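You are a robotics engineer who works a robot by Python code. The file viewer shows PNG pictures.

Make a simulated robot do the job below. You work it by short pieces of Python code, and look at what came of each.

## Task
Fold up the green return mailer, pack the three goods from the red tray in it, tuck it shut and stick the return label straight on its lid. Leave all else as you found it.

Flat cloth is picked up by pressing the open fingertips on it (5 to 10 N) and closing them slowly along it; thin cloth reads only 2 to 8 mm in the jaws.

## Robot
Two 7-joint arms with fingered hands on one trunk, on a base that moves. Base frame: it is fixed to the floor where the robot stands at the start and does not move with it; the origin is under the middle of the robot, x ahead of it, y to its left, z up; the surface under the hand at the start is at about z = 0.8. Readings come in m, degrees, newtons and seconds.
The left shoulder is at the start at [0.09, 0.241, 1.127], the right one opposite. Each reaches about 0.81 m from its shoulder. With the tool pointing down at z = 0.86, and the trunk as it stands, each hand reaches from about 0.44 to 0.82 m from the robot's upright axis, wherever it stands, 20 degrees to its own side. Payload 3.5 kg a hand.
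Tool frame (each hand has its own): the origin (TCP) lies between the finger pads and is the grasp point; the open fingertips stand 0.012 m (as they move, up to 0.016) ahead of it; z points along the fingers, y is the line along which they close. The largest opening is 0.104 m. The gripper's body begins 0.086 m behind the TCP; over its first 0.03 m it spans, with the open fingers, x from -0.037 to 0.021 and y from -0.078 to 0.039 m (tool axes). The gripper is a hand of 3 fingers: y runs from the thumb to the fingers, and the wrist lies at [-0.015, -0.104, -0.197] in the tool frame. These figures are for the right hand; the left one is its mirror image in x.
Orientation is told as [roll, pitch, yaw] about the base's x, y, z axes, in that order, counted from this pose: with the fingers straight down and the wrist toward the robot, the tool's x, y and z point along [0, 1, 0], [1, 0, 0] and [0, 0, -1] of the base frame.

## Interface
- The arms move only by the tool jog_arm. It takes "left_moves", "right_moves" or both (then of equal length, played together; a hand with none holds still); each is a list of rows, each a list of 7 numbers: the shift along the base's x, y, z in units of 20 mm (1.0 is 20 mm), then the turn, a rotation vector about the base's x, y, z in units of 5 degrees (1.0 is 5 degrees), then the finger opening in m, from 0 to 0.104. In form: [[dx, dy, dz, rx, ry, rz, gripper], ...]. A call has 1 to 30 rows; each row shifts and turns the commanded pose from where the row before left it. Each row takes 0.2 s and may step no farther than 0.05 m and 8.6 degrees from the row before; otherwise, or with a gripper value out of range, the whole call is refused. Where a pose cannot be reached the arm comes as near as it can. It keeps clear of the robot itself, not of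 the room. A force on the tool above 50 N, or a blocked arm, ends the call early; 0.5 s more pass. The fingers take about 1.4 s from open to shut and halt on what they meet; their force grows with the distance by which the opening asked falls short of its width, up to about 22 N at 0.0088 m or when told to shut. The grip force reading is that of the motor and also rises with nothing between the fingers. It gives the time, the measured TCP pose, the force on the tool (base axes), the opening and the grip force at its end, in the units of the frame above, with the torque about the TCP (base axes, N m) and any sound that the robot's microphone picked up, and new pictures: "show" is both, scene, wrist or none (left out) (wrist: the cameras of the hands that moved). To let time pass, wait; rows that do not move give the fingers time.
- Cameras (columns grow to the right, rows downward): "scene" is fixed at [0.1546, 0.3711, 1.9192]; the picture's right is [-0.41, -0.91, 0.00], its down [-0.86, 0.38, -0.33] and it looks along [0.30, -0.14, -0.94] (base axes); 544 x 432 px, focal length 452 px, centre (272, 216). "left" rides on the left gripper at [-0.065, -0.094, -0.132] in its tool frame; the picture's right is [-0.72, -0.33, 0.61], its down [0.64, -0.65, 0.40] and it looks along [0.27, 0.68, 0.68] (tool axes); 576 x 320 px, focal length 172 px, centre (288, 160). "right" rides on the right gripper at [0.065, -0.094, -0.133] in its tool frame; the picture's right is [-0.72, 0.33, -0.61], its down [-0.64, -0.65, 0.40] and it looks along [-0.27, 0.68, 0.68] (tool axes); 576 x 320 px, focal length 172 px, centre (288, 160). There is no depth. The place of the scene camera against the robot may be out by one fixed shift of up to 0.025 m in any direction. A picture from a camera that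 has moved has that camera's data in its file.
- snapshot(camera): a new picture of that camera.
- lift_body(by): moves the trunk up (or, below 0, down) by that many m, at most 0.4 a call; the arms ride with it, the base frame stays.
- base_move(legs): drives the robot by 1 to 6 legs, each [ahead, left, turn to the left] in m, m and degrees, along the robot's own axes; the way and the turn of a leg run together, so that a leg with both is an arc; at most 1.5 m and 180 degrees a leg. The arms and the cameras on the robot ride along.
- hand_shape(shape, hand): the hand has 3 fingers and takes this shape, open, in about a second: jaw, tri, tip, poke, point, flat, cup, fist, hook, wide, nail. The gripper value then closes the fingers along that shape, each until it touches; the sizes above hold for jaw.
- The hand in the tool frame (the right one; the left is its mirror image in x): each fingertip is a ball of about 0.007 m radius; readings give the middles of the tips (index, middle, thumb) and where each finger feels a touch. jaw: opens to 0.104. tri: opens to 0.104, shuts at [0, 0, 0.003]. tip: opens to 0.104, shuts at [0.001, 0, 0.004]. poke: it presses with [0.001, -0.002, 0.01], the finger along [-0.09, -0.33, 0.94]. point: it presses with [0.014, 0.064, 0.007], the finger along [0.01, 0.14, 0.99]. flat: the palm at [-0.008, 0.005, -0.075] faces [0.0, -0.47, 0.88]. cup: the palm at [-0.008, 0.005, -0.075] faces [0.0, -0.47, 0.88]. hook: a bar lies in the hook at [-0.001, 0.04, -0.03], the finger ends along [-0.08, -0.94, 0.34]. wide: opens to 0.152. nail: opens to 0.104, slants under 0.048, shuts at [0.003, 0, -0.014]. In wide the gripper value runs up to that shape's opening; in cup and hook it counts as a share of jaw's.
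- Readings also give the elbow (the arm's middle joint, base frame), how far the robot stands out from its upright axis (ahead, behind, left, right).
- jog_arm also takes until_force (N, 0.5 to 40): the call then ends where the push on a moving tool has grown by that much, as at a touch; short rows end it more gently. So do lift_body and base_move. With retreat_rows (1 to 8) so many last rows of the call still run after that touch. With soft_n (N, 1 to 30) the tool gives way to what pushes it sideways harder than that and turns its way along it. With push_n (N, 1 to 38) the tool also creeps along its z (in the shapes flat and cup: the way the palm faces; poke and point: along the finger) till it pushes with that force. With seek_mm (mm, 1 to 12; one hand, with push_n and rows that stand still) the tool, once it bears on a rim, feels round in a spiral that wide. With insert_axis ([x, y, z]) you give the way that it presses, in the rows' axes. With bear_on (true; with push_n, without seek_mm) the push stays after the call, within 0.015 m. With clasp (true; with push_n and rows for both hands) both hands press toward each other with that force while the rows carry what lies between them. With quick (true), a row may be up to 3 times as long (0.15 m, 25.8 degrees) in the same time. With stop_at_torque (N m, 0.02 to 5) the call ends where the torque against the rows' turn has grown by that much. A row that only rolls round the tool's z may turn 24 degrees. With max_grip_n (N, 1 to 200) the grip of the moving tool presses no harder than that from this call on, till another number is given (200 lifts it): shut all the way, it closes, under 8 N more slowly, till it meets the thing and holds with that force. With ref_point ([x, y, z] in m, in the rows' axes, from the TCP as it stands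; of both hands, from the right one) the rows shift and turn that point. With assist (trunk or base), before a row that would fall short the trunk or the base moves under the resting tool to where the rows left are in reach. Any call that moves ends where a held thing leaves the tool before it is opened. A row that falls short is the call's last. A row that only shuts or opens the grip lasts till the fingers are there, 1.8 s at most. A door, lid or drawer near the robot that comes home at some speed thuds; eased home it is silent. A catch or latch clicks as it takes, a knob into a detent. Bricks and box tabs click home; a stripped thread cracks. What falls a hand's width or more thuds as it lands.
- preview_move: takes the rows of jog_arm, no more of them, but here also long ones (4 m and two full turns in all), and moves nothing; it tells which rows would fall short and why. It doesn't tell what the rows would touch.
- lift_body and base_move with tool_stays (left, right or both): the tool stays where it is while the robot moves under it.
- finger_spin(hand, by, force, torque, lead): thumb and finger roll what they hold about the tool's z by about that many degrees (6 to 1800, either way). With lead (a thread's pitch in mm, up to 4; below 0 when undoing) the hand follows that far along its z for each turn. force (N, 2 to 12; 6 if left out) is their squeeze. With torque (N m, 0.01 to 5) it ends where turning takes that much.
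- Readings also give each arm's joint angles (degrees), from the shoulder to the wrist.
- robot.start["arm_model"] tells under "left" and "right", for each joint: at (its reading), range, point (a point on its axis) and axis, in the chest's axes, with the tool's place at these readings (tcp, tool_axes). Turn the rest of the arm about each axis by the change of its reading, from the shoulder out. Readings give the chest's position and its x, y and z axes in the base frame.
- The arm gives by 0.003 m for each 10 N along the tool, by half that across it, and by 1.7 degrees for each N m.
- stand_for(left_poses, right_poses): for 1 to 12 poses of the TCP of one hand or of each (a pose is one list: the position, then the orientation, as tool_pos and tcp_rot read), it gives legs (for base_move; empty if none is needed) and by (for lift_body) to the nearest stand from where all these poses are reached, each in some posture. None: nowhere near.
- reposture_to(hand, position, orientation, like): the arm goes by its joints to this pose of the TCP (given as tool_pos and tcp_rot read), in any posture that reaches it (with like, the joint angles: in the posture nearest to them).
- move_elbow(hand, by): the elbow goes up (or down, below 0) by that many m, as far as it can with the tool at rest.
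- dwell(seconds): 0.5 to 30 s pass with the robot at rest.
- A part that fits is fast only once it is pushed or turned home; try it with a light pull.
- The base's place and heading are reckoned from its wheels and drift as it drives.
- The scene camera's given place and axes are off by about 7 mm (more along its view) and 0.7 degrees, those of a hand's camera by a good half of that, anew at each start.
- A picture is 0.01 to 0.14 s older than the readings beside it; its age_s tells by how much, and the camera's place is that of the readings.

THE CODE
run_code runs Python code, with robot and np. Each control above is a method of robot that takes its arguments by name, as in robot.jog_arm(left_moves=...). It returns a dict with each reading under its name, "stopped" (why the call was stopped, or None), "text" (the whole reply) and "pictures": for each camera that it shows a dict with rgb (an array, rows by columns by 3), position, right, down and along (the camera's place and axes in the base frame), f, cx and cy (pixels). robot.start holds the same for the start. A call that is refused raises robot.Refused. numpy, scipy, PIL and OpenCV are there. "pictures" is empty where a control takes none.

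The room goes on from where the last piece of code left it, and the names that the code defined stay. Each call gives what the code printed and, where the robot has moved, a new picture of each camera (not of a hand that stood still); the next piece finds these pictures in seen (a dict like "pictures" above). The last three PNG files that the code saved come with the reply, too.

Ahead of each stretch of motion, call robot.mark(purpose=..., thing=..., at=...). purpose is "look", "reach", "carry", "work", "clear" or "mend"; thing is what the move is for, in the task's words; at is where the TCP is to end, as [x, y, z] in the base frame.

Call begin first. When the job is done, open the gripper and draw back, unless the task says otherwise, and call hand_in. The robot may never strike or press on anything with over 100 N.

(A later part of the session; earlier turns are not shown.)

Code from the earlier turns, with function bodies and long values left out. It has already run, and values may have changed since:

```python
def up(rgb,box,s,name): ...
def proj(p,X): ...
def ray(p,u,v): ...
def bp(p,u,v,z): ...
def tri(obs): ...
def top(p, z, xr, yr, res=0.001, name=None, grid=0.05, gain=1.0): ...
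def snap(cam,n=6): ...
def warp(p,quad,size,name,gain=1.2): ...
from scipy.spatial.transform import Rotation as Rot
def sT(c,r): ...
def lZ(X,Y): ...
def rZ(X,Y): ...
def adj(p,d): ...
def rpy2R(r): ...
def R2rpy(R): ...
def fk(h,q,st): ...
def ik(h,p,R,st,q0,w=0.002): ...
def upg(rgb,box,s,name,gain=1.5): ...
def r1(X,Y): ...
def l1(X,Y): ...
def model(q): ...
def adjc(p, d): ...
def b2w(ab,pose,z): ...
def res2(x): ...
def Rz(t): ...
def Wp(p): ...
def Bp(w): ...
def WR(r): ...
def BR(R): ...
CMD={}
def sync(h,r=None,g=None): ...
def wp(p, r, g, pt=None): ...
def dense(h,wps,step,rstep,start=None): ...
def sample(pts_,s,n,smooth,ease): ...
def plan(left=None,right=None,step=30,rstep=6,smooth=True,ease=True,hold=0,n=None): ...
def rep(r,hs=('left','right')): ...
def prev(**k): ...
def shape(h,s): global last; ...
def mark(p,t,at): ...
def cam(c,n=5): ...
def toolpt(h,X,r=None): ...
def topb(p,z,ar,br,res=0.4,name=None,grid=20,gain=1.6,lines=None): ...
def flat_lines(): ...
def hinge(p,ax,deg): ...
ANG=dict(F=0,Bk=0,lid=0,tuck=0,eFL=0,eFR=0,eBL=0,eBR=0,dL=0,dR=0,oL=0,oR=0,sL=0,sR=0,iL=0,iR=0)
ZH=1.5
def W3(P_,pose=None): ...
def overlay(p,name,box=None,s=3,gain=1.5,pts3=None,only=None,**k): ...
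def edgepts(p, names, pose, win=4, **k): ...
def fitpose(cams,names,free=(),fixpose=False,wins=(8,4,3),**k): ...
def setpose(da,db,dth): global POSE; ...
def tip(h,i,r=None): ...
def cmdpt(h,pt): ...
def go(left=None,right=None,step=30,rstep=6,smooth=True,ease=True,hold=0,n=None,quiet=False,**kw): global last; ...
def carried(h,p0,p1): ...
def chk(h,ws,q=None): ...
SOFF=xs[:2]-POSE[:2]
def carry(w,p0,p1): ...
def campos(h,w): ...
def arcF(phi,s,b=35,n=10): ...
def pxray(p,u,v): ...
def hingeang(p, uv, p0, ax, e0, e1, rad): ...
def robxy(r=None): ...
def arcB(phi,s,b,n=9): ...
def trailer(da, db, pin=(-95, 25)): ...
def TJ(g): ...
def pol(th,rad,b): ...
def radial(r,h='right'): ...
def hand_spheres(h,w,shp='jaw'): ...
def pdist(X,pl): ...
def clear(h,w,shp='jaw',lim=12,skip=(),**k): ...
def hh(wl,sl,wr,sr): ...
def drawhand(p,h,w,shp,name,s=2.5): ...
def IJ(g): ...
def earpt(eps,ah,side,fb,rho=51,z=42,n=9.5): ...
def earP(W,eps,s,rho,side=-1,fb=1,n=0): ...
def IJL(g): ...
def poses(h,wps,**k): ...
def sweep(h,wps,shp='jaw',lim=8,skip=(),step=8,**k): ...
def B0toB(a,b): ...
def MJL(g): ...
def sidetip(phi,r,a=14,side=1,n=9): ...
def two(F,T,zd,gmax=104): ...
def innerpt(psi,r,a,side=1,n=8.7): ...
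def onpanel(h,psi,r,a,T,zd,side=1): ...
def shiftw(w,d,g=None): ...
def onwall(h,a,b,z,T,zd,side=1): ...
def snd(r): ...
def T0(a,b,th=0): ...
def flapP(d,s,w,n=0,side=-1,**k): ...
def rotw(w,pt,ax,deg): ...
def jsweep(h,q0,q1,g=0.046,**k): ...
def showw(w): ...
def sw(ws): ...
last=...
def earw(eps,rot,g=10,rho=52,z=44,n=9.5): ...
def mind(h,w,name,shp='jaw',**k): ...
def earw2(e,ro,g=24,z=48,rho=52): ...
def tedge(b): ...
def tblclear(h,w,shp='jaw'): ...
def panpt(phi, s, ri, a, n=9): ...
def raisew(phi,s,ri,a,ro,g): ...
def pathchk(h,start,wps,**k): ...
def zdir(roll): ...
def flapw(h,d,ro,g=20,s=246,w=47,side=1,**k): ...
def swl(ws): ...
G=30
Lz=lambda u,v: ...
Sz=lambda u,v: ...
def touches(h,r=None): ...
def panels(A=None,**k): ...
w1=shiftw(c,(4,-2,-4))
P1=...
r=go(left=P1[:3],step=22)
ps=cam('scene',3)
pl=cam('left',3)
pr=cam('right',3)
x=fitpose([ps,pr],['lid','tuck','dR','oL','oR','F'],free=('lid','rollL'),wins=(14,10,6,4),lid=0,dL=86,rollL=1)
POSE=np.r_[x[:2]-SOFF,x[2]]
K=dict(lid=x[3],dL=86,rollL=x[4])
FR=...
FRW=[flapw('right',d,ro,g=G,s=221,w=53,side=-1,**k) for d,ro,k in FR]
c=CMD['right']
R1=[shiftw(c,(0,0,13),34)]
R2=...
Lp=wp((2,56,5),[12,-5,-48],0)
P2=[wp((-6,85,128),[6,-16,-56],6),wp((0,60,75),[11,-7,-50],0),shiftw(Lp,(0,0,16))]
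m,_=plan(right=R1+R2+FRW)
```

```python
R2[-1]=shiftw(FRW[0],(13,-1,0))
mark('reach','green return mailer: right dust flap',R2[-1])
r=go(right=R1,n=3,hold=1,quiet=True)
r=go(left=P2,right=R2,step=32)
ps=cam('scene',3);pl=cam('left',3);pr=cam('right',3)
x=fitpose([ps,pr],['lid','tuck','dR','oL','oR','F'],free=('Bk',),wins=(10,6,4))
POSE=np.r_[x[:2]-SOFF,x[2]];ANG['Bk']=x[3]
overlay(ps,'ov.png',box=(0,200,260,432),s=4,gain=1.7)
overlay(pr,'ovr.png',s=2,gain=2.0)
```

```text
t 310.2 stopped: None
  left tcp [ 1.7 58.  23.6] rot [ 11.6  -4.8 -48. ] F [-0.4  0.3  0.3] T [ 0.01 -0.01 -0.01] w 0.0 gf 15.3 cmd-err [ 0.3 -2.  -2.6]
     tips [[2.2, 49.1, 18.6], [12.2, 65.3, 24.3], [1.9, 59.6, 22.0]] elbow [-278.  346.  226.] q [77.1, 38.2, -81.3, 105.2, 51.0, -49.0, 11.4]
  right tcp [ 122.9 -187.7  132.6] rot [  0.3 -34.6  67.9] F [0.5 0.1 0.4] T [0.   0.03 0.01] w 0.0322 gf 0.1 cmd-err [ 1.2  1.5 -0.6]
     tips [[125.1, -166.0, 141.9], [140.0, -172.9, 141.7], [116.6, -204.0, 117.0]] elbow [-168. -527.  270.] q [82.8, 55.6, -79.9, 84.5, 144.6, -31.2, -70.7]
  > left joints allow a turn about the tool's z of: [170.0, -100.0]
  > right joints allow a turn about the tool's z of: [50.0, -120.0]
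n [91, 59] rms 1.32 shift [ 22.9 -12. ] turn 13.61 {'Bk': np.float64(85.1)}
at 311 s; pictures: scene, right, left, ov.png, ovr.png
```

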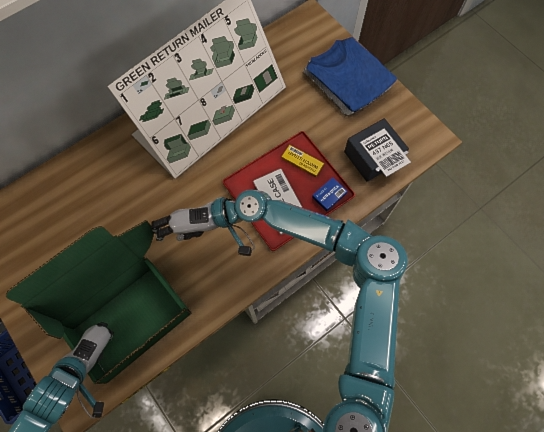

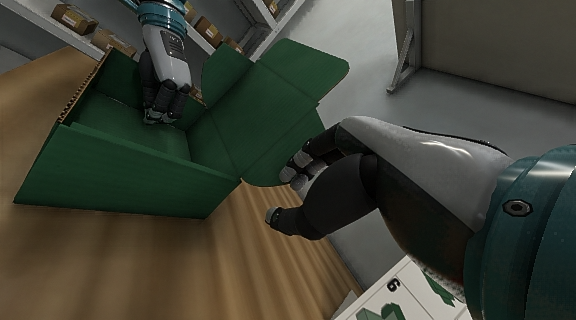

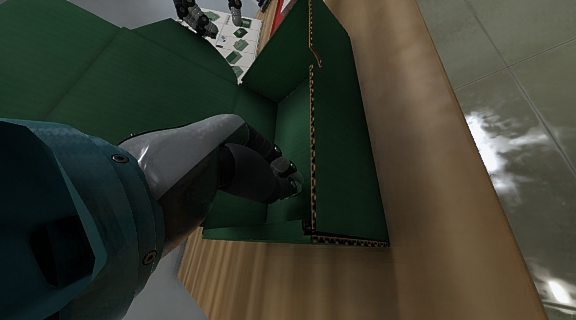

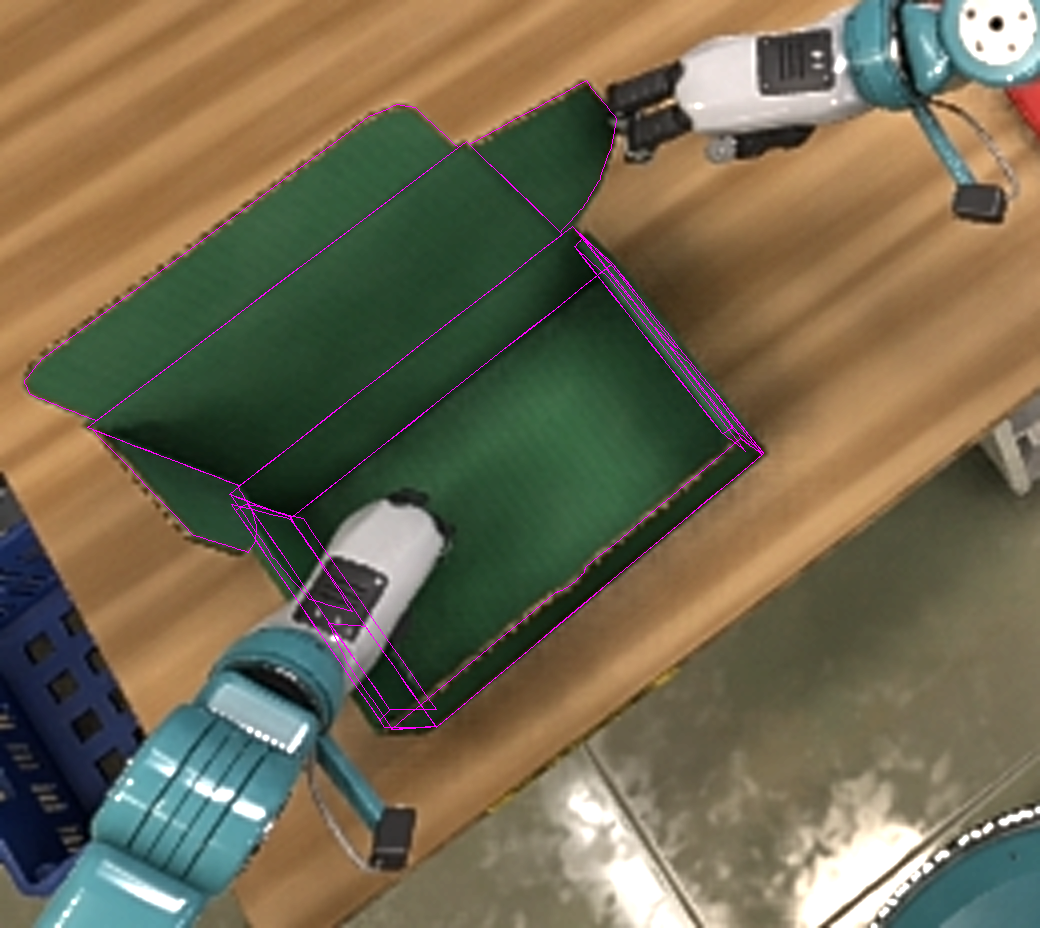

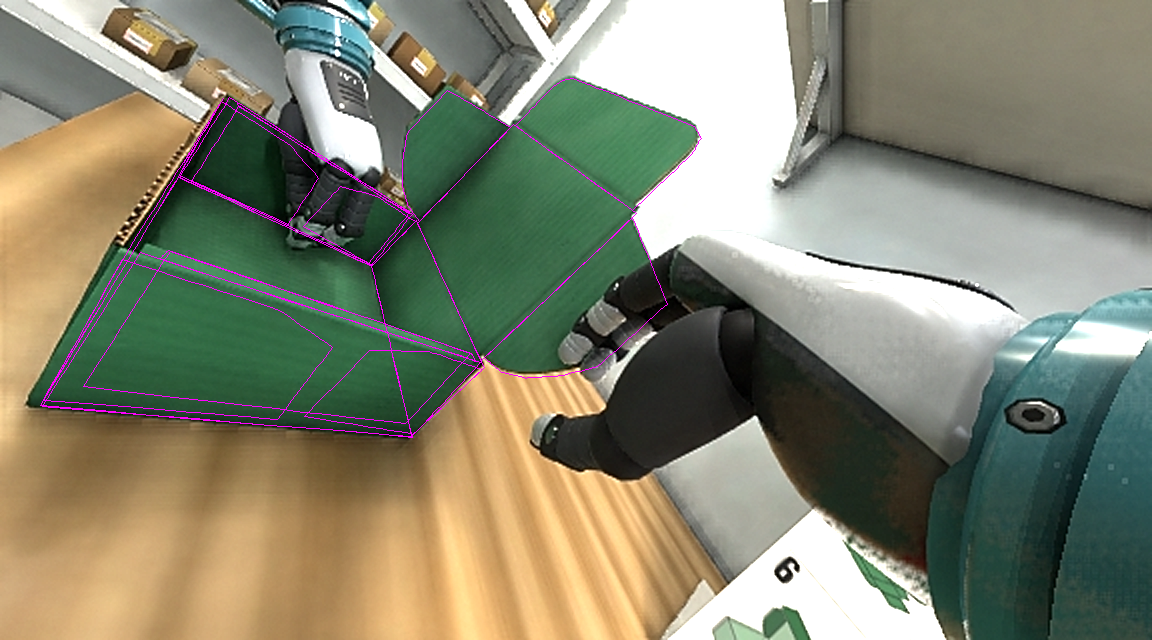

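```python
rep(last)
print(np.degrees(POSE[2]),[(b,round(tedge(b))) for b in(120,0,-120)])
print(clear('left',CMD['left']),clear('right',CMD['right']))
FR=[(0,[0,-35,58],{'lid':1}),(25,[0,-35,58],{'lid':9,'Bk':87}),(58,[0,-36,58],{'lid':8,'Bk':87}),(90,[0,-38,55],{'lid':2}),(130,[0,-41,49],{'lid':-5}),(155,[0,-43,42],{'lid':-9}),(165,[0,-44,37],{'lid':-11})]
FRW=[flapw('right',d,ro,g=G,s=221,w=53,side=-1,**k) for d,ro,k in FR]
for (d,ro,k),w in zip(FR,FRW): print(d,clear('right',w,dR=d,**k))
R3=[shiftw(CMD['right'],(0,-35,0)),wp((118,-212,144),[0,-35,57],G,IJ(G)),shiftw(FRW[0],(20,-18,1)),shiftw(FRW[0],(10,-1,0))]
sw([CMD['right']]+R3+FRW);pathchk('right',CMD['right'],R3)
chk('right',R3+FRW)
```

```text
t 310.2 stopped: None
  left tcp [-5.  71.9 23.6] rot [ 11.6  -4.8 -61.6] F [-0.3  0.4  0.3] T [ 0.01 -0.01 -0.01] w 0.0 gf 15.3 cmd-err [-0.2 -2.  -2.6]
     tips [[-6.6, 63.2, 18.6], [6.9, 76.6, 24.3], [-4.4, 73.5, 22.0]] elbow [-209.  417.  226.] q [77.1, 38.2, -81.3, 105.2, 51.0, -49.0, 11.4]
  right tcp [  55.  -195.4  132.6] rot [  0.3 -34.6  54.3] F [ 0.5 -0.1  0.4] T [0.01 0.03 0.01] w 0.0322 gf 0.1 cmd-err [ 1.5  1.2 -0.6]
     tips [[62.3, -174.8, 141.9], [75.1, -185.0, 141.7], [45.0, -209.8, 117.0]] elbow [-307. -457.  270.] q [82.8, 55.6, -79.9, 84.5, 144.6, -31.2, -70.7]
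  > left joints allow a turn about the tool's z of: [170.0, -100.0]
  > right joints allow a turn about the tool's z of: [50.0, -120.0]
17.2855177679795 [(120, -134), (0, -141), (-120, -149)]
{'base': (6, 43), 'eFL': (2, 36), 'oL': (1, 35), 'sL': (-5, 35), 'iL': (-5, 35), 'table': (9, 43)} {'dR': (8, 32)}
0 {'dR': (0, 17)}
25 {'dR': (0, 17)}
58 {'dR': (0, 23)}
90 {'dR': (0, 23)}
130 {'dR': (0, 23)}
155 {'dR': (0, 32)}
165 {'lid': (9, 32), 'dR': (0, 32)}
[  56. -194.  132.] [ -0. -35.  54.] 30 thumb [  47. -208.  117.] index [  64. -174.  142.]
[  56. -229.  132.] [ -0. -35.  54.] 30 thumb [  47. -243.  117.] index [  64. -209.  142.]
[ 112. -232.  134.] [  0. -35.  57.] 30 thumb [ 103. -246.  119.] index [ 118. -212.  144.]
[ 128. -203.  133.] [ -0. -35.  58.] 30 thumb [ 119. -217.  118.] index [ 134. -182.  143.]
[ 118. -186.  132.] [ -0. -35.  58.] 30 thumb [ 109. -200.  117.] index [ 124. -165.  142.]
[ 108. -185.  132.] [ -0. -35.  58.] 30 thumb [  99. -199.  117.] index [ 114. -164.  142.]
[  55. -183.  133.] [ -0. -35.  58.] 30 thumb [  46. -198.  117.] index [  61. -163.  143.]
[  30. -167.  130.] [  0. -36.  58.] 30 thumb [  22. -181.  115.] index [  36. -147.  141.]
[  28. -140.  136.] [ -0. -38.  55.] 30 thumb [  19. -153.  120.] index [  35. -120.  147.]
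[  42. -102.  139.] [  0. -41.  49.] 30 thumb [  32. -114.  122.] index [ 50. -84. 151.]
[ 57. -86. 138.] [ -0. -43.  42.] 30 thumb [ 46. -96. 120.] index [ 67. -69. 151.]
[ 64. -80. 136.] [  0. -44.  37.] 30 thumb [ 53. -88. 119.] index [ 75. -64. 149.]
table ((108, 43), [53.0, -223.0, 132.0])
{'dR': (5, 16, [118.0, -186.0, 132.0])}
right [  56. -229.  132.] [ -0. -35.  54.] q [ 81.  57. -77.  81. 148. -36. -75.] err 0.0 elbow [-317. -463.  268.] wrist [ -47. -399.  234.]
right [ 112. -232.  134.] [  0. -35.  57.] q [ 84.  44. -76.  56. 149. -50. -81.] err 0.0 elbow [-262. -416.  265.] wrist [  16. -407.  236.]
right [ 128. -203.  133.] [ -0. -35.  58.] q [ 85.  38. -76.  51. 148. -50. -81.] err 0.0 elbow [-243. -393.  264.] wrist [  35. -379.  235.]
right [ 118. -186.  132.] [ -0. -35.  58.] q [ 85.  40. -77.  59. 148. -45. -78.] err 0.0 elbow [-250. -402.  263.] wrist [  25. -362.  234.]
right [ 108. -185.  132.] [ -0. -35.  58.] q [ 84.  43. -78.  63. 147. -43. -77.] err 0.0 elbow [-258. -412.  263.] wrist [  15. -361.  234.]
right [  55. -183.  133.] [ -0. -35.  58.] q [ 83.  53. -79.  82. 146. -34. -73.] err 0.0 elbow [-300. -451.  268.] wrist [ -37. -360.  234.]
right [  30. -167.  130.] [  0. -36.  58.] q [ 81.  57. -80.  91. 146. -29. -72.] err 0.0 elbow [-315. -461.  267.] wrist [ -63. -345.  228.]
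right [  28. -140.  136.] [ -0. -38.  55.] q [ 83.  56. -83.  97. 144. -19. -69.] err 0.0 elbow [-312. -460.  269.] wrist [ -76. -315.  227.]
right [  42. -102.  139.] [  0. -41.  49.] q [ 88.  52. -92. 101. 144.  -3. -66.] err 0.0 elbow [-292. -447.  277.] wrist [ -83. -269.  219.]
right [ 57. -86. 138.] [ -0. -43.  42.] q [ 91.  49. -98. 103. 149.  11. -67.] err 0.0 elbow [-276. -435.  284.] wrist [ -90. -238.  211.]
right [ 64. -80. 136.] [  0. -44.  37.] q [  92.   46. -101.  104.  153.   20.  -69.] err 0.0 elbow [-267. -426.  285.] wrist [ -96. -219.  206.]
at 311 s; pictures: none, as the robot has not moved
```

```python
Lp=wp((2,52,7),[12,-3,-56],0)
print(clear('left',Lp))
mark('reach','green return mailer: hold it by its floor',Lp)
r=go(left=[shiftw(Lp,(0,0,14)),Lp],right=R3[:1],n=5,quiet=False)
```

```text
{'base': (-8, 43), 'table': (-5, 43)}
t 313.0 stopped: None
  left tcp [ 4.2 51.2 16. ] rot [ 12.   -3.4 -56.2] F [-1.   2.5 14.3] T [-0.07  0.04 -0.01] w 0.0 gf 14.5 cmd-err [-2.2  0.8 -9. ]
     tips [[3.1, 46.2, 10.4], [14.2, 56.4, 15.1], [5.2, 53.5, 14.5]] elbow [-197.  388.  214.] q [76.5, 32.2, -80.8, 101.7, 45.0, -54.3, 19.0]
  right tcp [  55.8 -229.   132.9] rot [  0.1 -34.7  54.6] F [-0.2  0.6  0.8] T [-0.01  0.03  0.  ] w 0.0322 gf 0.0 cmd-err [ 0.7 -0.2 -0.9]
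     tips [[62.9, -208.4, 142.2], [75.8, -218.6, 142.0], [45.9, -243.4, 117.3]] elbow [-321. -462.  260.] q [77.4, 56.9, -71.0, 80.7, 141.8, -38.2, -71.2]
  > left joints allow a turn about the tool's z of: [130.0, -100.0]
  > right joints allow a turn about the tool's z of: [20.0, -80.0]
at 313 s; pictures: scene, right, left
```

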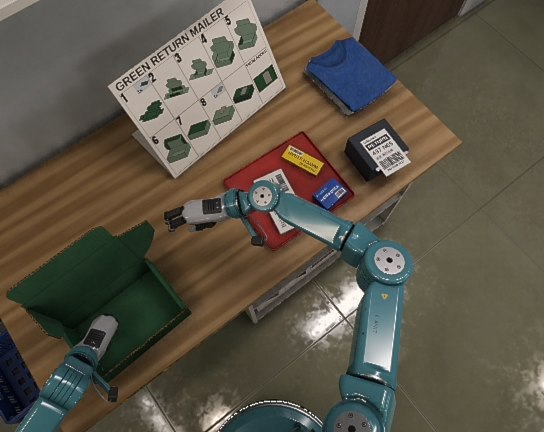

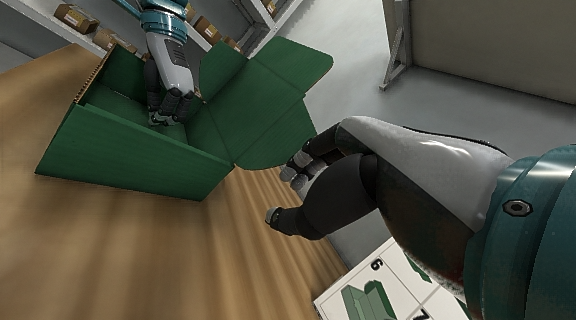

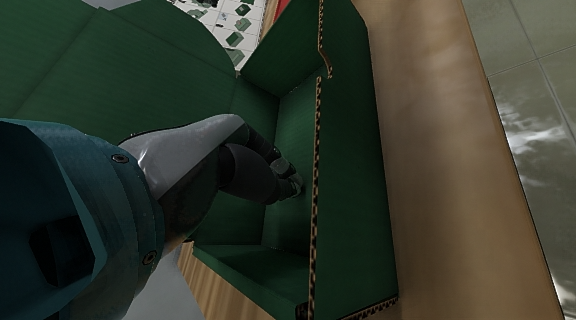

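```python
ps=cam('scene',3);pr=cam('right',3)
x=fitpose([ps,pr],['lid','tuck','dR','oL','oR','F'],free=('Bk',),wins=(6,4,3))
Lp=shiftw(Lp,(0,0,-3.5))
mark('reach','green return mailer: right dust flap',R3[-1])
r=go(left=[Lp],right=R3[1:],step=24,quiet=True);print(r['stopped'],r['left_contact_force'],r['right_contact_force'],r.get('right_touch'))
mark('work','green return mailer: right dust flap',FRW[3])
r=go(right=FRW[:4],step=16)
print(touches('right'))
ps=cam('scene',3);pr=cam('right',3)
K=dict(dR=90,lid=2)
overlay(ps,'ov.png',box=(0,200,260,432),s=4,gain=1.7,**K)
overlay(pr,'ovr.png',s=2,gain=2.0,**K)
```

```text
n [98, 53] rms 0.95 shift [-0.8  0.2] turn 0.01 {'Bk': np.float64(85.1)}
None [-1.0, 0.6, 18.7] [0.0, -0.3, -0.3] None
t 316.4 stopped: None
  left tcp [ 4.2 51.  15.9] rot [ 11.9  -3.6 -56.3] F [-0.6  2.  18.5] T [-0.14  0.05 -0.01] w 0.0 gf 15.0 cmd-err [ -2.2   1.  -12.4]
     tips [[3.1, 46.0, 10.3], [14.3, 56.2, 15.0], [5.3, 53.2, 14.4]] elbow [-196.  388.  213.] q [76.3, 32.4, -80.7, 101.8, 44.8, -54.0, 19.0]
  right tcp [  26.3 -141.8  137.2] rot [ -0.1 -37.8  55. ] F [ 0.8 -1.7 -0.6] T [-0.01  0.   -0.03] w 0.0301 gf 0.2 cmd-err [ 2.1  2.1 -1.5]
     tips [[31.9, -123.6, 146.3], [46.0, -131.7, 147.4], [17.0, -155.6, 120.6]] elbow [-316. -458.  254.] q [77.5, 56.1, -75.8, 97.0, 133.6, -21.5, -60.5]
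  > left_touch: [[-0.0056, 0.004, 0.0065], -, -]
  > right_touch: [[0.01, 0.0277, 0.0066], -, -]
  > right joints allow a turn about the tool's z of: [10.0, -150.0]
[array([  33. , -114.8,  148.9]), None, None]
at 316 s; pictures: scene, right, ov.png, ovr.png
```

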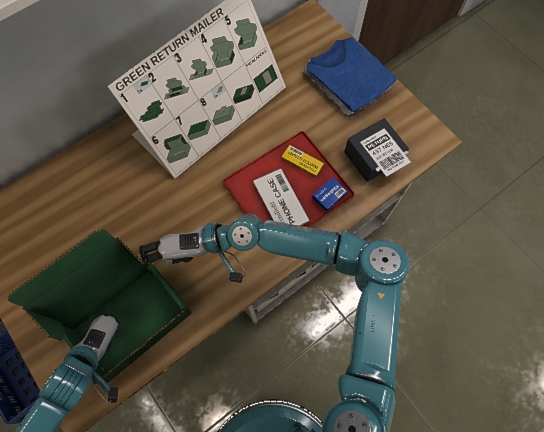

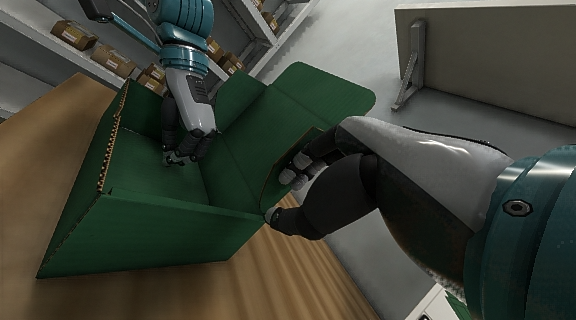

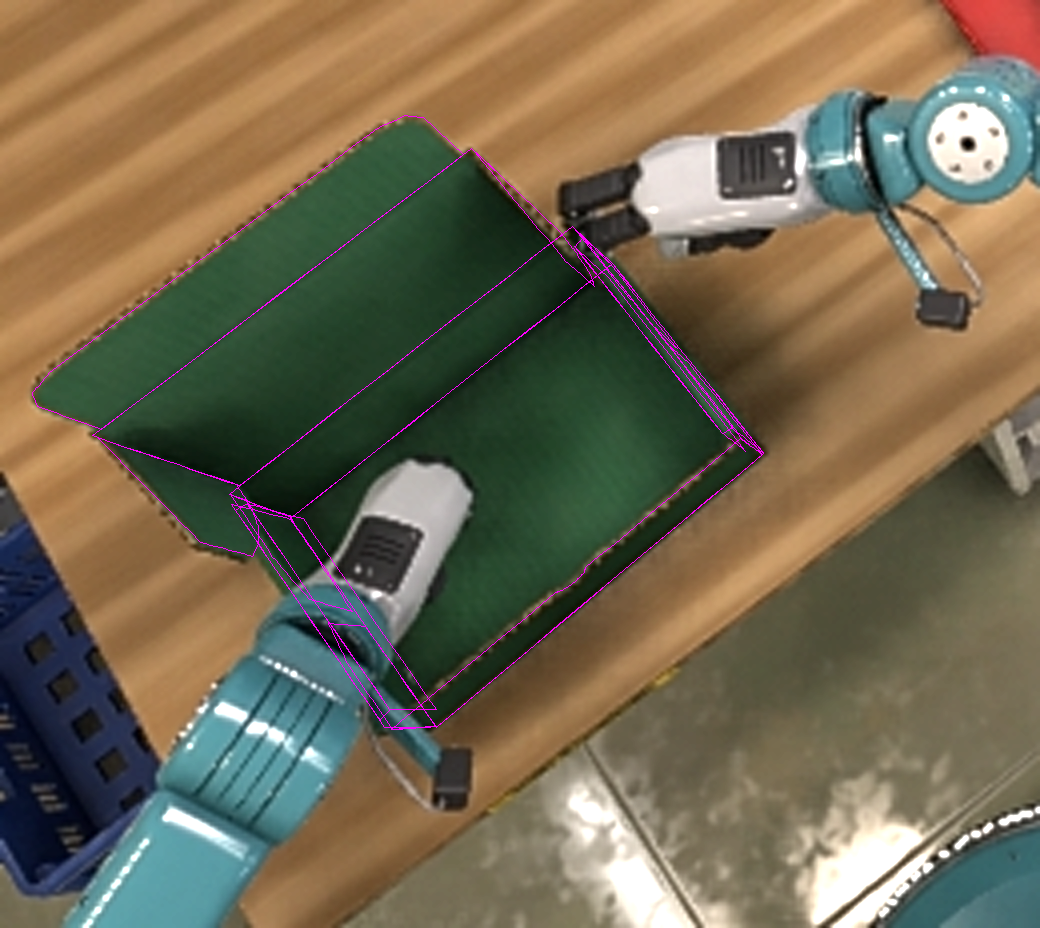

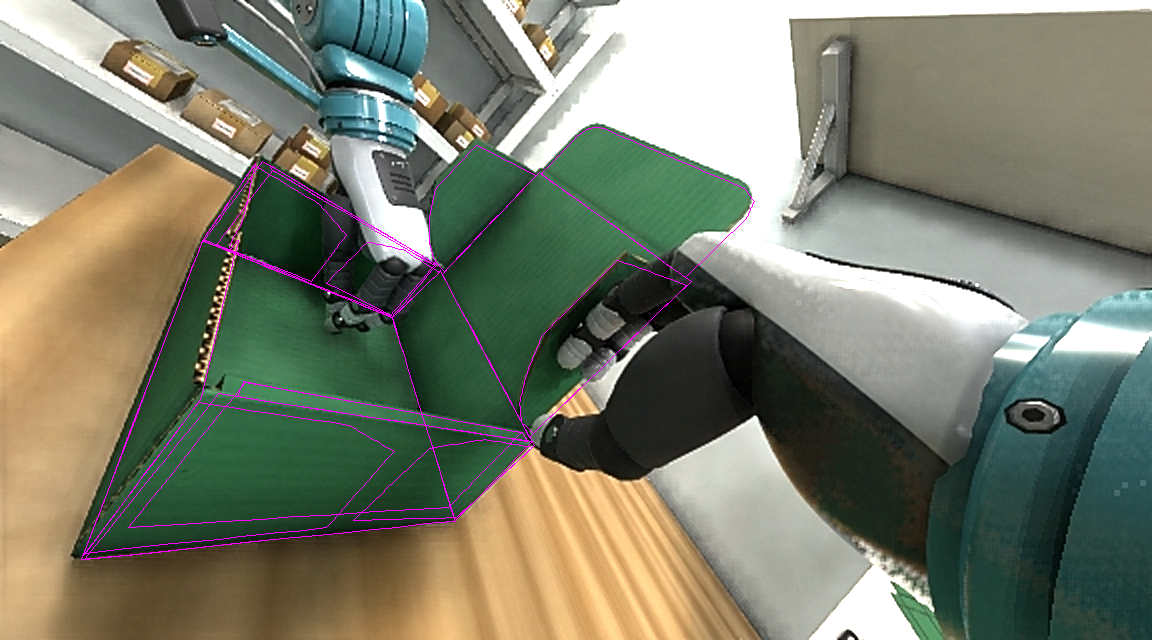

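```python
mark('work','green return mailer: right dust flap',FRW[-1])
r=go(right=FRW[4:-1]+[shiftw(FRW[-1],(3,2,0))],step=14,hold=3)
print(touches('right'))
ps=cam('scene',3);pr=cam('right',3)
x=fitpose([ps],['lid','tuck','oL','oR','F'],free=('lid',),fixpose=True,wins=(14,8,4),lid=-9,dR=160)
K=dict(dR=160,lid=x[3])
overlay(ps,'ov.png',box=(0,200,260,432),s=4,gain=1.7,**K)
```

```text
t 318.4 stopped: None
  left tcp [ 4.4 51.1 16. ] rot [ 12.1  -3.6 -56.2] F [-0.1  1.1 17.3] T [-0.13 -0.01  0.04] w 0.0 gf 14.6 cmd-err [ -2.4   0.9 -12.5]
     tips [[3.3, 46.1, 10.4], [14.4, 56.3, 15.1], [5.4, 53.4, 14.5]] elbow [-197.  390.  216.] q [76.1, 32.3, -80.8, 101.6, 44.7, -53.8, 19.0]
  right tcp [ 64.8 -78.6 138.9] rot [ -0.3 -44.   37.2] F [-3.  -0.8  0.8] T [-0.03 -0.05  0.  ] w 0.0307 gf 0.0 cmd-err [ 2.4  0.8 -2.5]
     tips [[76.7, -62.0, 151.3], [85.8, -76.6, 150.9], [53.2, -87.7, 120.6]] elbow [-254. -415.  322.] q [102.7, 43.6, -115.0, 103.7, 142.0, 24.4, -51.2]
  > left_mean force: [-0.62, 1.16, 17.42]
  > left_touch: [[-0.0059, 0.0037, 0.008], -, -]
  > right_mean force: [-2.1, -2.01, -0.07]
  > right_touch: [-, [-0.0155, 0.0273, 0.0076], -]
  > right joints allow a turn about the tool's z of: [20.0, -20.0]
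[None, array([ 94. , -75.9, 152.5]), None]
n [66] rms 1.19 shift [-0.  0.] turn 0.00 {'lid': np.float64(-10.4)}
at 318 s; pictures: scene, right, ov.png
```

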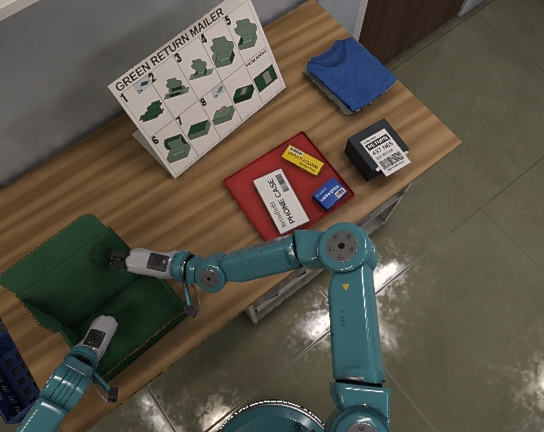

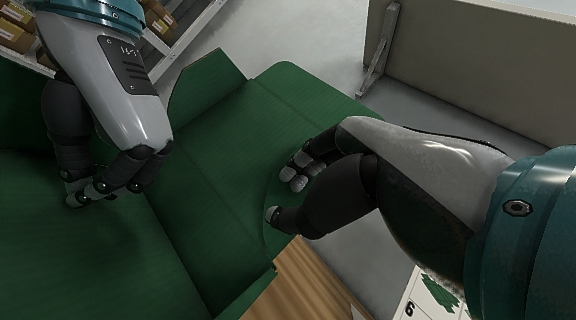

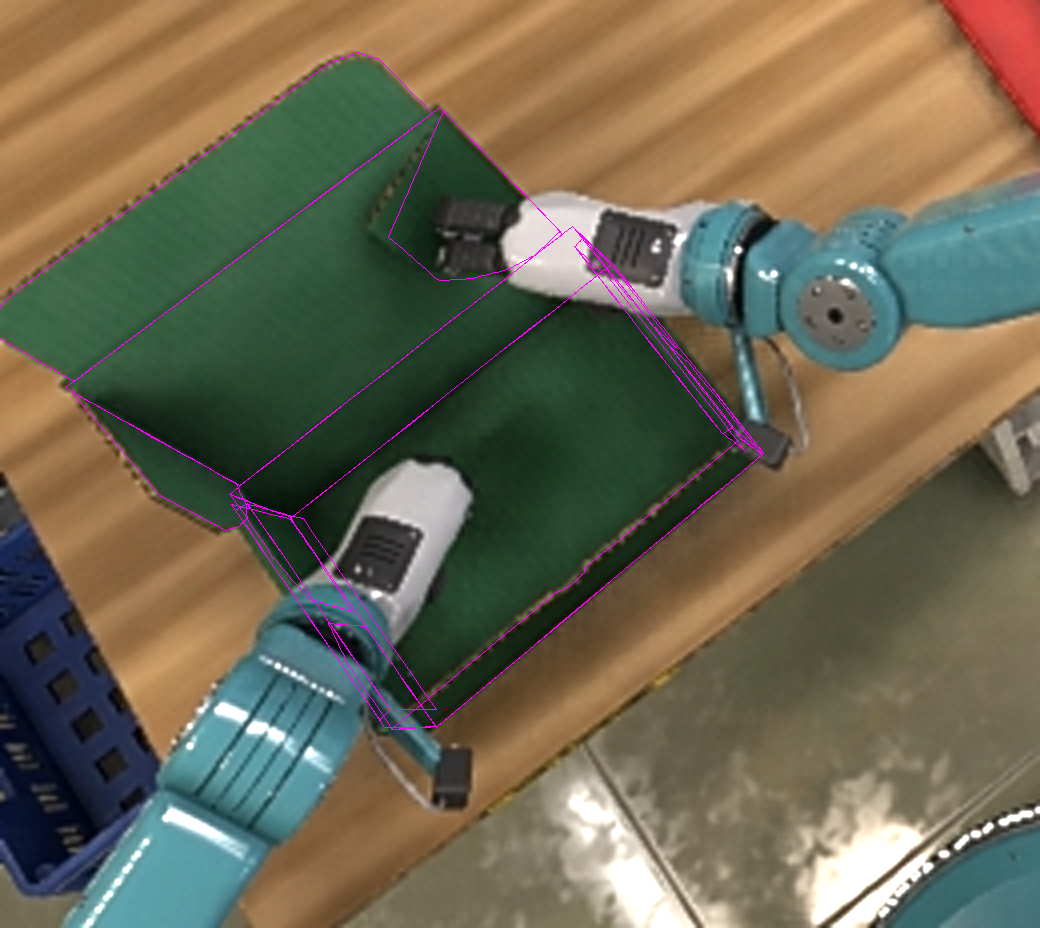

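```python
ANG.update(dR=93,dL=93,lid=0,Bk=85)
def tuckP(lam,t,r,b,n=0):
    T=hinge((78,0,ZH),(0,-1,0),ANG['Bk'])@hinge((153.5,0,ZH),(0,-1,0),90-ANG['Bk']-lam)@hinge((304,0,ZH),(0,-1,0),t)
    return (T@[304+r,b,ZH+n,1])[:3]
def Rb(r): return Rz(-POSE[2])@WR(r)
def Ry(d): return Rot.from_rotvec([0,np.radians(d),0]).as_matrix()
YW=14;BT=-52
def tuckw(lam,t,p,g,E=(0,19,-64),yaw=None):
    R=Ry(p+12)@Rb([0,-12,YW if yaw is None else yaw])
    return wp(tuckP(lam,t,72,BT,-1.5),R,g,E)
TK=[(5,0,-12,10),(5,25,-37,10),(6,50,-58,16),(8,75,-69,50),(10,92,-75,85),(12,106,-79,104)]
TW=[tuckw(*k) for k in TK]
sw(TW)
for k,w in zip(TK,TW):
    cr=w[1].T@(Wp(tuckP(k[0],k[1],0,BT))-w[0])*1000
    print(k,'crease in tool',np.round(cr),clear('right',w,lid=5-k[0],tuck=k[1]),hh(CMD['left'],'jaw',w,'jaw'))
chk('right',TW)
chk('right',TW,np.array([60,50,-50,100,30,-50,0.]))
```

```text
[100. -53. 232.] [  0. -12.  14.] 10 thumb [ 89. -56. 226.] index [111. -44. 231.]
[ 98. -53. 232.] [ -7. -36.  17.] 10 thumb [ 90. -56. 223.] index [108. -44. 236.]
[ 96. -53. 229.] [-18. -56.  25.] 16 thumb [ 90. -57. 215.] index [106. -44. 239.]
[ 93. -53. 215.] [-29. -65.  35.] 50 thumb [ 85. -61. 184.] index [106. -40. 242.]
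[ 97. -53. 202.] [-39. -70.  44.] 85 thumb [ 87. -65. 154.] index [112. -35. 246.]
[103. -53. 190.] [-49. -73.  53.] 104 thumb [ 95. -67. 132.] index [117. -33. 244.]
(5, 0, -12, 10) crease in tool [ 2. -3.  4.] {'lid': (-1, 43), 'tuck': (-1, 43)} 153
(5, 25, -37, 10) crease in tool [ 2. -3.  4.] {'lid': (-3, 43), 'tuck': (-1, 43)} 108
(6, 50, -58, 16) crease in tool [1. 0. 6.] {'lid': (-1, 43), 'tuck': (0, 16)} 87
(8, 75, -69, 50) crease in tool [-3. 15.  8.] {'lid': (5, 43), 'tuck': (2, 16)} 66
(10, 92, -75, 85) crease in tool [-5. 26.  8.] {'lid': (1, 43), 'tuck': (3, 15)} 47
(12, 106, -79, 104) crease in tool [-8. 35.  6.] {'lid': (-9, 43), 'tuck': (2, 16)} 33
right [100. -53. 232.] [  0. -12.  14.] q [ 146.    4. -147.   85.   98.  -20.   64.] err 0.0 elbow [-251. -235.  521.] wrist [ -35. -103.  403.]
right [ 98. -53. 232.] [ -7. -36.  17.] q [ 139.   14. -139.  105.   21.  -47.  122.] err 0.0 elbow [-237. -283.  492.] wrist [ -97. -103.  330.]
right [ 96. -53. 229.] [-18. -56.  25.] q [ 130.   12. -142.  109.   -4.  -74.  133.] err 0.0 elbow [-213. -274.  452.] wrist [-121. -103.  251.]
right [ 93. -53. 215.] [-29. -65.  35.] q [ 123.    9. -145.  106.  -15.  -88.  136.] err 0.0 elbow [-195. -261.  414.] wrist [-124. -103.  195.]
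right [ 97. -53. 202.] [-39. -70.  44.] q [ 117.    7. -147.  100.  -20.  -93.  136.] err 0.0 elbow [-187. -252.  385.] wrist [-117. -103.  159.]
right [103. -53. 190.] [-49. -73.  53.] q [ 112.    6. -147.   94.  -25.  -96.  136.] err 0.0 elbow [-182. -249.  358.] wrist [-107. -103.  132.]
right [100. -53. 232.] [  0. -12.  14.] q [ 94.  20. -64.  85.  47. -76.  42.] err 0.0 elbow [-195. -309.  302.] wrist [ -35. -103.  403.]
right [ 98. -53. 232.] [ -7. -36.  17.] q [ 85.  27. -70. 105.  16. -66.  58.] err 0.0 elbow [-217. -345.  260.] wrist [ -97. -103.  330.]
right [ 96. -53. 229.] [-18. -56.  25.] q [ 77.  30. -75. 109. -19. -60.  72.] err 0.0 elbow [-236. -356.  219.] wrist [-121. -103.  251.]
right [ 93. -53. 215.] [-29. -65.  35.] q [ 71.  30. -78. 106. -42. -58.  83.] err 0.0 elbow [-249. -353.  191.] wrist [-124. -103.  195.]
right [ 97. -53. 202.] [-39. -70.  44.] q [ 68.  28. -80. 100. -55. -58.  92.] err 0.0 elbow [-253. -347.  178.] wrist [-117. -103.  159.]
right [103. -53. 190.] [-49. -73.  53.] q [ 67.  27. -81.  94. -64. -58.  99.] err 0.0 elbow [-253. -338.  171.] wrist [-107. -103.  132.]
at 318 s; pictures: none, as the robot has not moved
```

```python
TK=[(5,0,-12,12),(5,25,-37,12),(6,50,-57,20),(8,75,-67,54),(10,90,-71,86),(12,101,-74,104)]
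TW=[tuckw(*k) for k in TK]
for k,w in zip(TK,TW): print(k,clear('right',w,lid=5-k[0],tuck=k[1]),hh(CMD['left'],'jaw',w,'jaw'))
AT=[FRW[4],shiftw(FRW[3],(-2,-3,8)),wp((8,-140,205),[0,-32,48],40),wp((36,-95,290),[0,-28,32],56),wp((84,-62,310),[0,-24,20],56),wp((100,-54,285),[0,-15,15],44),shiftw(TW[0],(0,0,2),32)]
sw(AT);pathchk('right',AT[1],AT[2:])
chk('right',AT+TW)
for part in (AT,AT+TW):
    m,_=plan(right=part);print(len(m['right_moves']),robot.preview_move(**m)['text'])
```

```text
(5, 0, -12, 12) {'lid': (-1, 43), 'tuck': (-1, 16)} 153
(5, 25, -37, 12) {'lid': (-2, 43), 'tuck': (-1, 16)} 108
(6, 50, -57, 20) {'lid': (1, 43), 'tuck': (0, 16)} 88
(8, 75, -67, 54) {'lid': (7, 23), 'tuck': (3, 16)} 70
(10, 90, -71, 86) {'lid': (6, 43), 'tuck': (3, 15)} 55
(12, 101, -74, 104) {'lid': (-1, 43), 'tuck': (2, 16)} 42
[  42. -102.  139.] [  0. -41.  49.] 30 thumb [  32. -114.  122.] index [ 50. -84. 151.]
[  26. -143.  144.] [ -0. -38.  55.] 30 thumb [  17. -156.  128.] index [  33. -123.  155.]
[   8. -140.  205.] [  0. -32.  48.] 40 thumb [  -7. -156.  188.] index [  20. -117.  217.]
[ 36. -95. 290.] [  0. -28.  32.] 56 thumb [  11. -111.  271.] index [ 61. -72. 304.]
[ 84. -62. 310.] [  0. -24.  20.] 56 thumb [ 55. -73. 293.] index [114. -45. 321.]
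[100. -54. 285.] [ -0. -15.  15.] 44 thumb [ 73. -61. 274.] index [127. -41. 289.]
[100. -53. 234.] [  0. -12.  14.] 32 thumb [ 79. -59. 226.] index [122. -42. 235.]
table ((123, 43), [24.0, -143.0, 148.0])
{'dR': (5, 23, [20.0, -142.0, 158.0]), 'tuck': (1, 16, [100.0, -53.0, 234.0]), 'lid': (9, 43, [100.0, -53.0, 234.0])}
right [  42. -102.  139.] [  0. -41.  49.] q [ 110.   47. -123.  100.   85.   15.    6.] err 0.0 elbow [-272. -433.  344.] wrist [ -83. -269.  219.]
right [  26. -143.  144.] [ -0. -38.  55.] q [ 121.   48. -137.   97.   54.   24.   40.] err 0.0 elbow [-285. -438.  381.] wrist [ -78. -318.  235.]
right [   8. -140.  205.] [  0. -32.  48.] q [ 137.   51. -140.  110.   57.    7.   46.] err 0.0 elbow [-316. -446.  430.] wrist [-110. -294.  317.]
right [ 36. -95. 290.] [  0. -28.  32.] q [ 143.   41. -127.  110.   58.  -21.   67.] err 0.0 elbow [-299. -405.  476.] wrist [-113. -206.  415.]
right [ 84. -62. 310.] [  0. -24.  20.] q [ 143.   25. -124.   96.   68.  -32.   70.] err 0.0 elbow [-266. -335.  502.] wrist [ -76. -136.  448.]
right [100. -54. 285.] [ -0. -15.  15.] q [ 138.   18. -122.   85.   84.  -40.   58.] err 0.0 elbow [-241. -301.  490.] wrist [ -43. -108.  448.]
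right [100. -53. 234.] [  0. -12.  14.] q [ 134.   17. -124.   85.   80.  -39.   63.] err 0.0 elbow [-228. -294.  472.] wrist [ -35. -103.  405.]
right [100. -53. 232.] [  0. -12.  14.] q [ 134.   17. -124.   85.   80.  -39.   63.] err 0.0 elbow [-228. -294.  471.] wrist [ -35. -103.  403.]
right [ 98. -53. 232.] [ -7. -36.  17.] q [ 128.   23. -123.  105.   22.  -52.  104.] err 0.0 elbow [-224. -326.  442.] wrist [ -97. -103.  330.]
right [ 95. -53. 229.] [-17. -55.  24.] q [ 120.   22. -128.  109.   -8.  -71.  117.] err 0.0 elbow [-209. -322.  404.] wrist [-122. -103.  254.]
right [ 91. -53. 213.] [-27. -64.  32.] q [ 114.   20. -131.  107.  -22.  -81.  121.] err 0.0 elbow [-198. -312.  371.] wrist [-126. -103.  200.]
right [ 94. -53. 200.] [-32. -67.  37.] q [ 110.   18. -133.  103.  -27.  -85.  123.] err 0.0 elbow [-193. -304.  353.] wrist [-122. -103.  172.]
right [100. -53. 191.] [-37. -69.  42.] q [ 107.   16. -134.   99.  -31.  -86.  124.] err 0.0 elbow [-190. -297.  339.] wrist [-114. -103.  152.]
15 every row is in reach
right fingertips at the last pose, as now bent (base frame): [[0.554, 0.624, 1.034], [0.562, 0.609, 1.034], [0.519, 0.596, 1.026]]
29 every row is in reach
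right fingertips at the last pose, as now bent (base frame): [[0.543, 0.621, 1.009], [0.55, 0.605, 1.012], [0.536, 0.601, 0.969]]
at 318 s; pictures: scene
```

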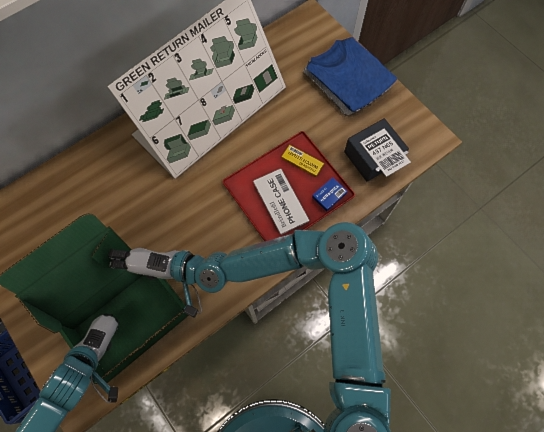

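```python
AT[1]=shiftw(FRW[3],(-4,-7,8));AT[2]=wp((0,-146,205),[0,-32,48],40)
mark('reach','green return mailer: tuck',TW[0])
r=go(right=AT[:5],step=32)
ps=cam('scene',3);pr=cam('right',3)
x=fitpose([ps,pr],['lid','tuck','oL','oR','F','dL','dR'],free=('lid','dL','dR'),fixpose=True,wins=(8,5,3))
K=dict(lid=x[3],dL=x[4],dR=x[5])
overlay(ps,'ov.png',box=(0,200,260,432),s=4,gain=1.7,**K)
overlay(pr,'ovr.png',s=2,gain=2.0,**K)
```

```text
t 321.9 stopped: None
  left tcp [ 4.4 51.  15.9] rot [ 11.9  -3.7 -56.3] F [ 0.6  1.4 17.9] T [-0.2   0.07 -0.02] w 0.0 gf 14.8 cmd-err [ -2.4   1.  -12.4]
     tips [[3.3, 46.0, 10.3], [14.5, 56.2, 15.0], [5.5, 53.3, 14.4]] elbow [-196.  390.  216.] q [76.3, 32.4, -80.7, 101.8, 44.8, -54.0, 19.0]
  right tcp [ 82.2 -61.8 309.2] rot [  0.2 -23.7  19.8] F [0.3 0.1 0.8] T [0.   0.01 0.02] w 0.0543 gf 0.1 cmd-err [ 1.8 -0.2  0.8]
     tips [[112.5, -45.1, 319.5], [117.5, -60.2, 319.7], [53.0, -72.4, 292.2]] elbow [-231. -366.  412.] q [120.6, 32.1, -92.9, 96.6, 60.7, -52.9, 56.0]
  > left_touch: [[-0.0065, 0.0037, 0.007], -, -]
  > right joints allow a turn about the tool's z of: [120.0, -100.0]
n [70, 14] rms 1.09 shift [-0. -0.] turn 0.00 {'lid': np.float64(-1.0), 'dL': np.float64(92.2), 'dR': np.float64(92.7)}
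at 322 s; pictures: scene, right, ov.png, ovr.png
```

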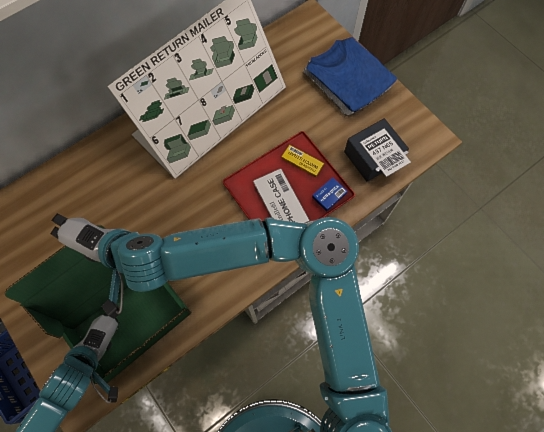

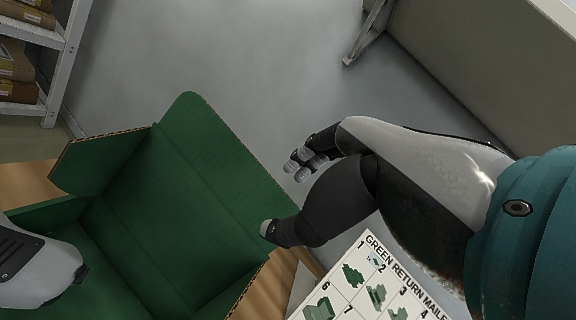

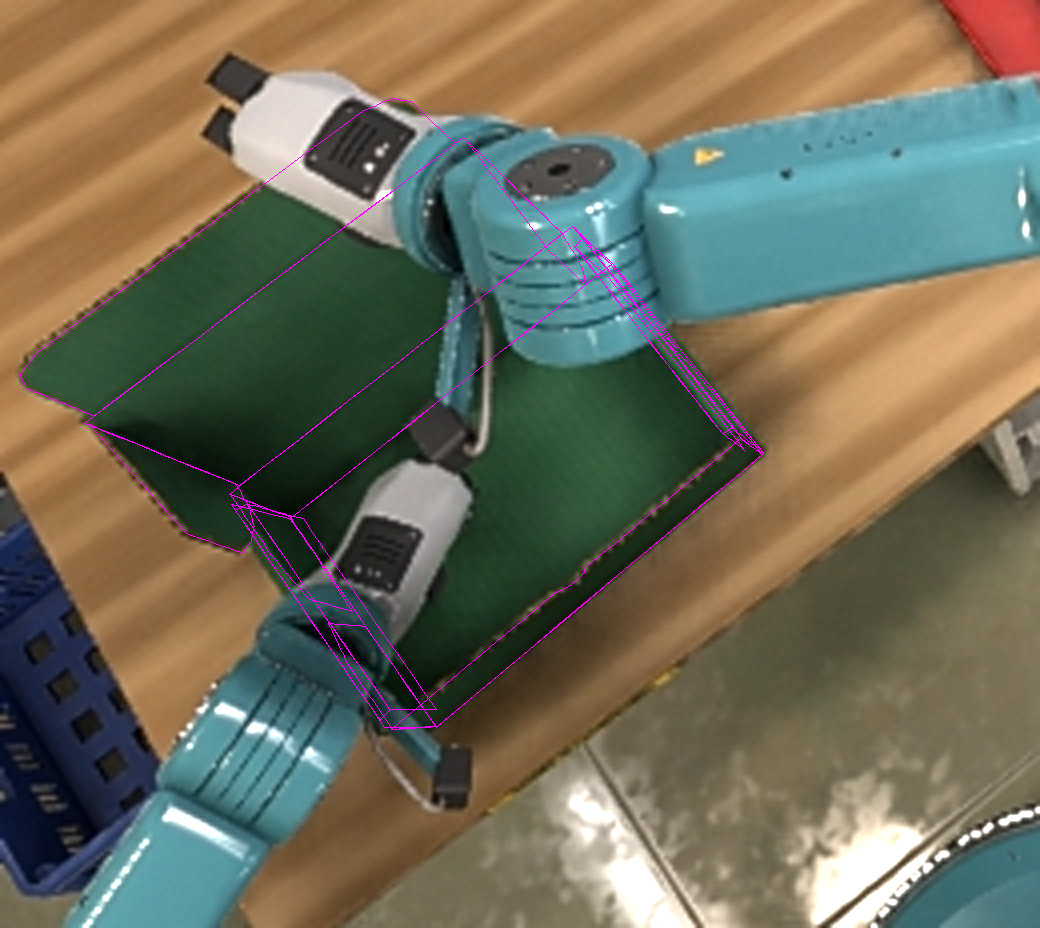

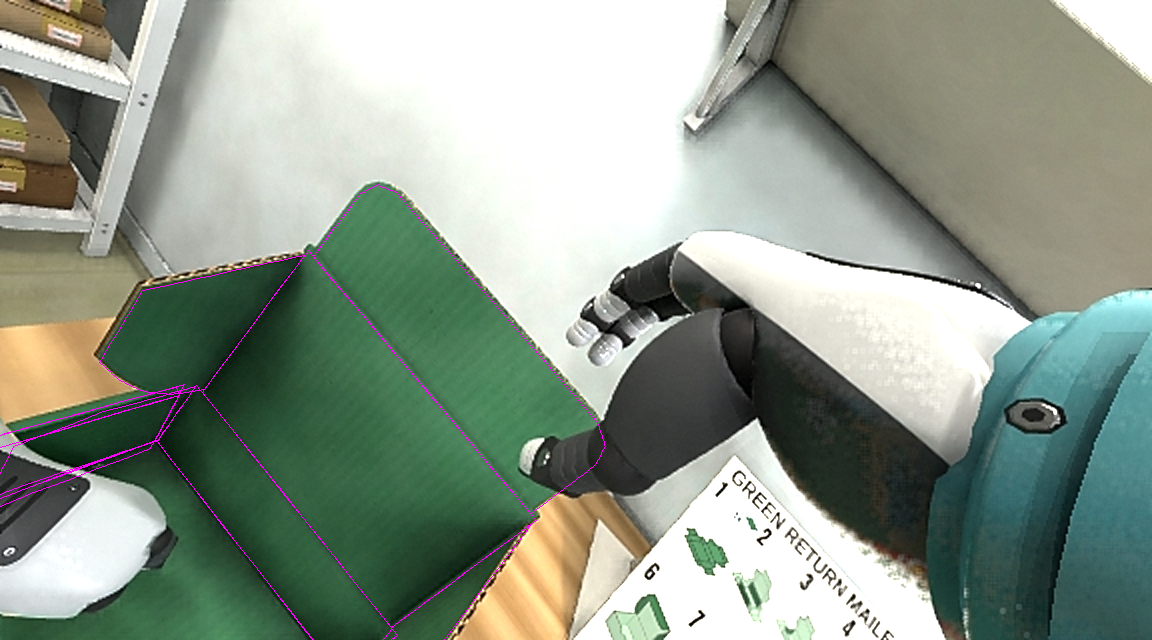

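```python
TK=[(6,0,-11,14),(6,25,-36,12),(6,50,-57,20),(8,75,-67,54),(10,90,-71,86),(12,101,-74,104)]
TW=[tuckw(*k) for k in TK]
mark('reach','green return mailer: tuck',TW[0])
r=go(right=[wp((104,-54,288),[0,-15,15],44),shiftw(TW[0],(1,0,25),32),shiftw(TW[0],(0,0,2),18)],step=18,quiet=True);print(r['stopped'],r['right_contact_force'],touches('right'))
mark('work','green return mailer: tuck',TW[2])
r=go(right=TW[1:3],step=16,rstep=5)
print(touches('right'))
ps=cam('scene',3);pr=cam('right',3)
K=dict(lid=-1,tuck=50)
overlay(ps,'ov.png',box=(0,200,260,432),s=4,gain=1.7,**K)
overlay(pr,'ovr.png',s=2,gain=2.0,**K)
```

```text
None [-0.2, -0.3, 0.0] [None, None, None]
t 326.0 stopped: None
  left tcp [ 4.3 51.  16. ] rot [ 11.9  -3.7 -56.2] F [ 0.   0.1 17.1] T [-0.12  0.01  0.02] w 0.0 gf 15.1 cmd-err [ -2.3   1.  -12.5]
     tips [[3.3, 46.0, 10.4], [14.4, 56.2, 15.1], [5.4, 53.3, 14.5]] elbow [-198.  389.  217.] q [76.1, 32.3, -80.8, 101.5, 44.6, -53.7, 18.9]
  right tcp [ 92.9 -53.6 233.7] rot [-16.6 -54.5  23.8] F [-1.6 -0.4  5.7] T [ 0.05  0.28 -0.06] w 0.0207 gf 0.1 cmd-err [ 2.   0.3 -5.2]
     tips [[101.2, -44.3, 241.7], [104.3, -60.9, 245.9], [86.4, -56.0, 222.0]] elbow [-214. -360.  313.] q [99.7, 31.1, -101.3, 109.9, -13.3, -66.5, 93.7]
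  > left_touch: [[-0.0068, 0.0032, 0.0072], -, -]
  > right_touch: [[0.0108, 0.0224, -0.0612], -, [-0.0052, -0.0149, 0.0094]]
  > right joints allow a turn about the tool's z of: [140.0, -330.0]
[array([ 52.1, -41.1, 284.2]), None, array([ 93.6, -61.6, 217.2])]
at 329 s; pictures: scene, right, ov.png, ovr.png
```

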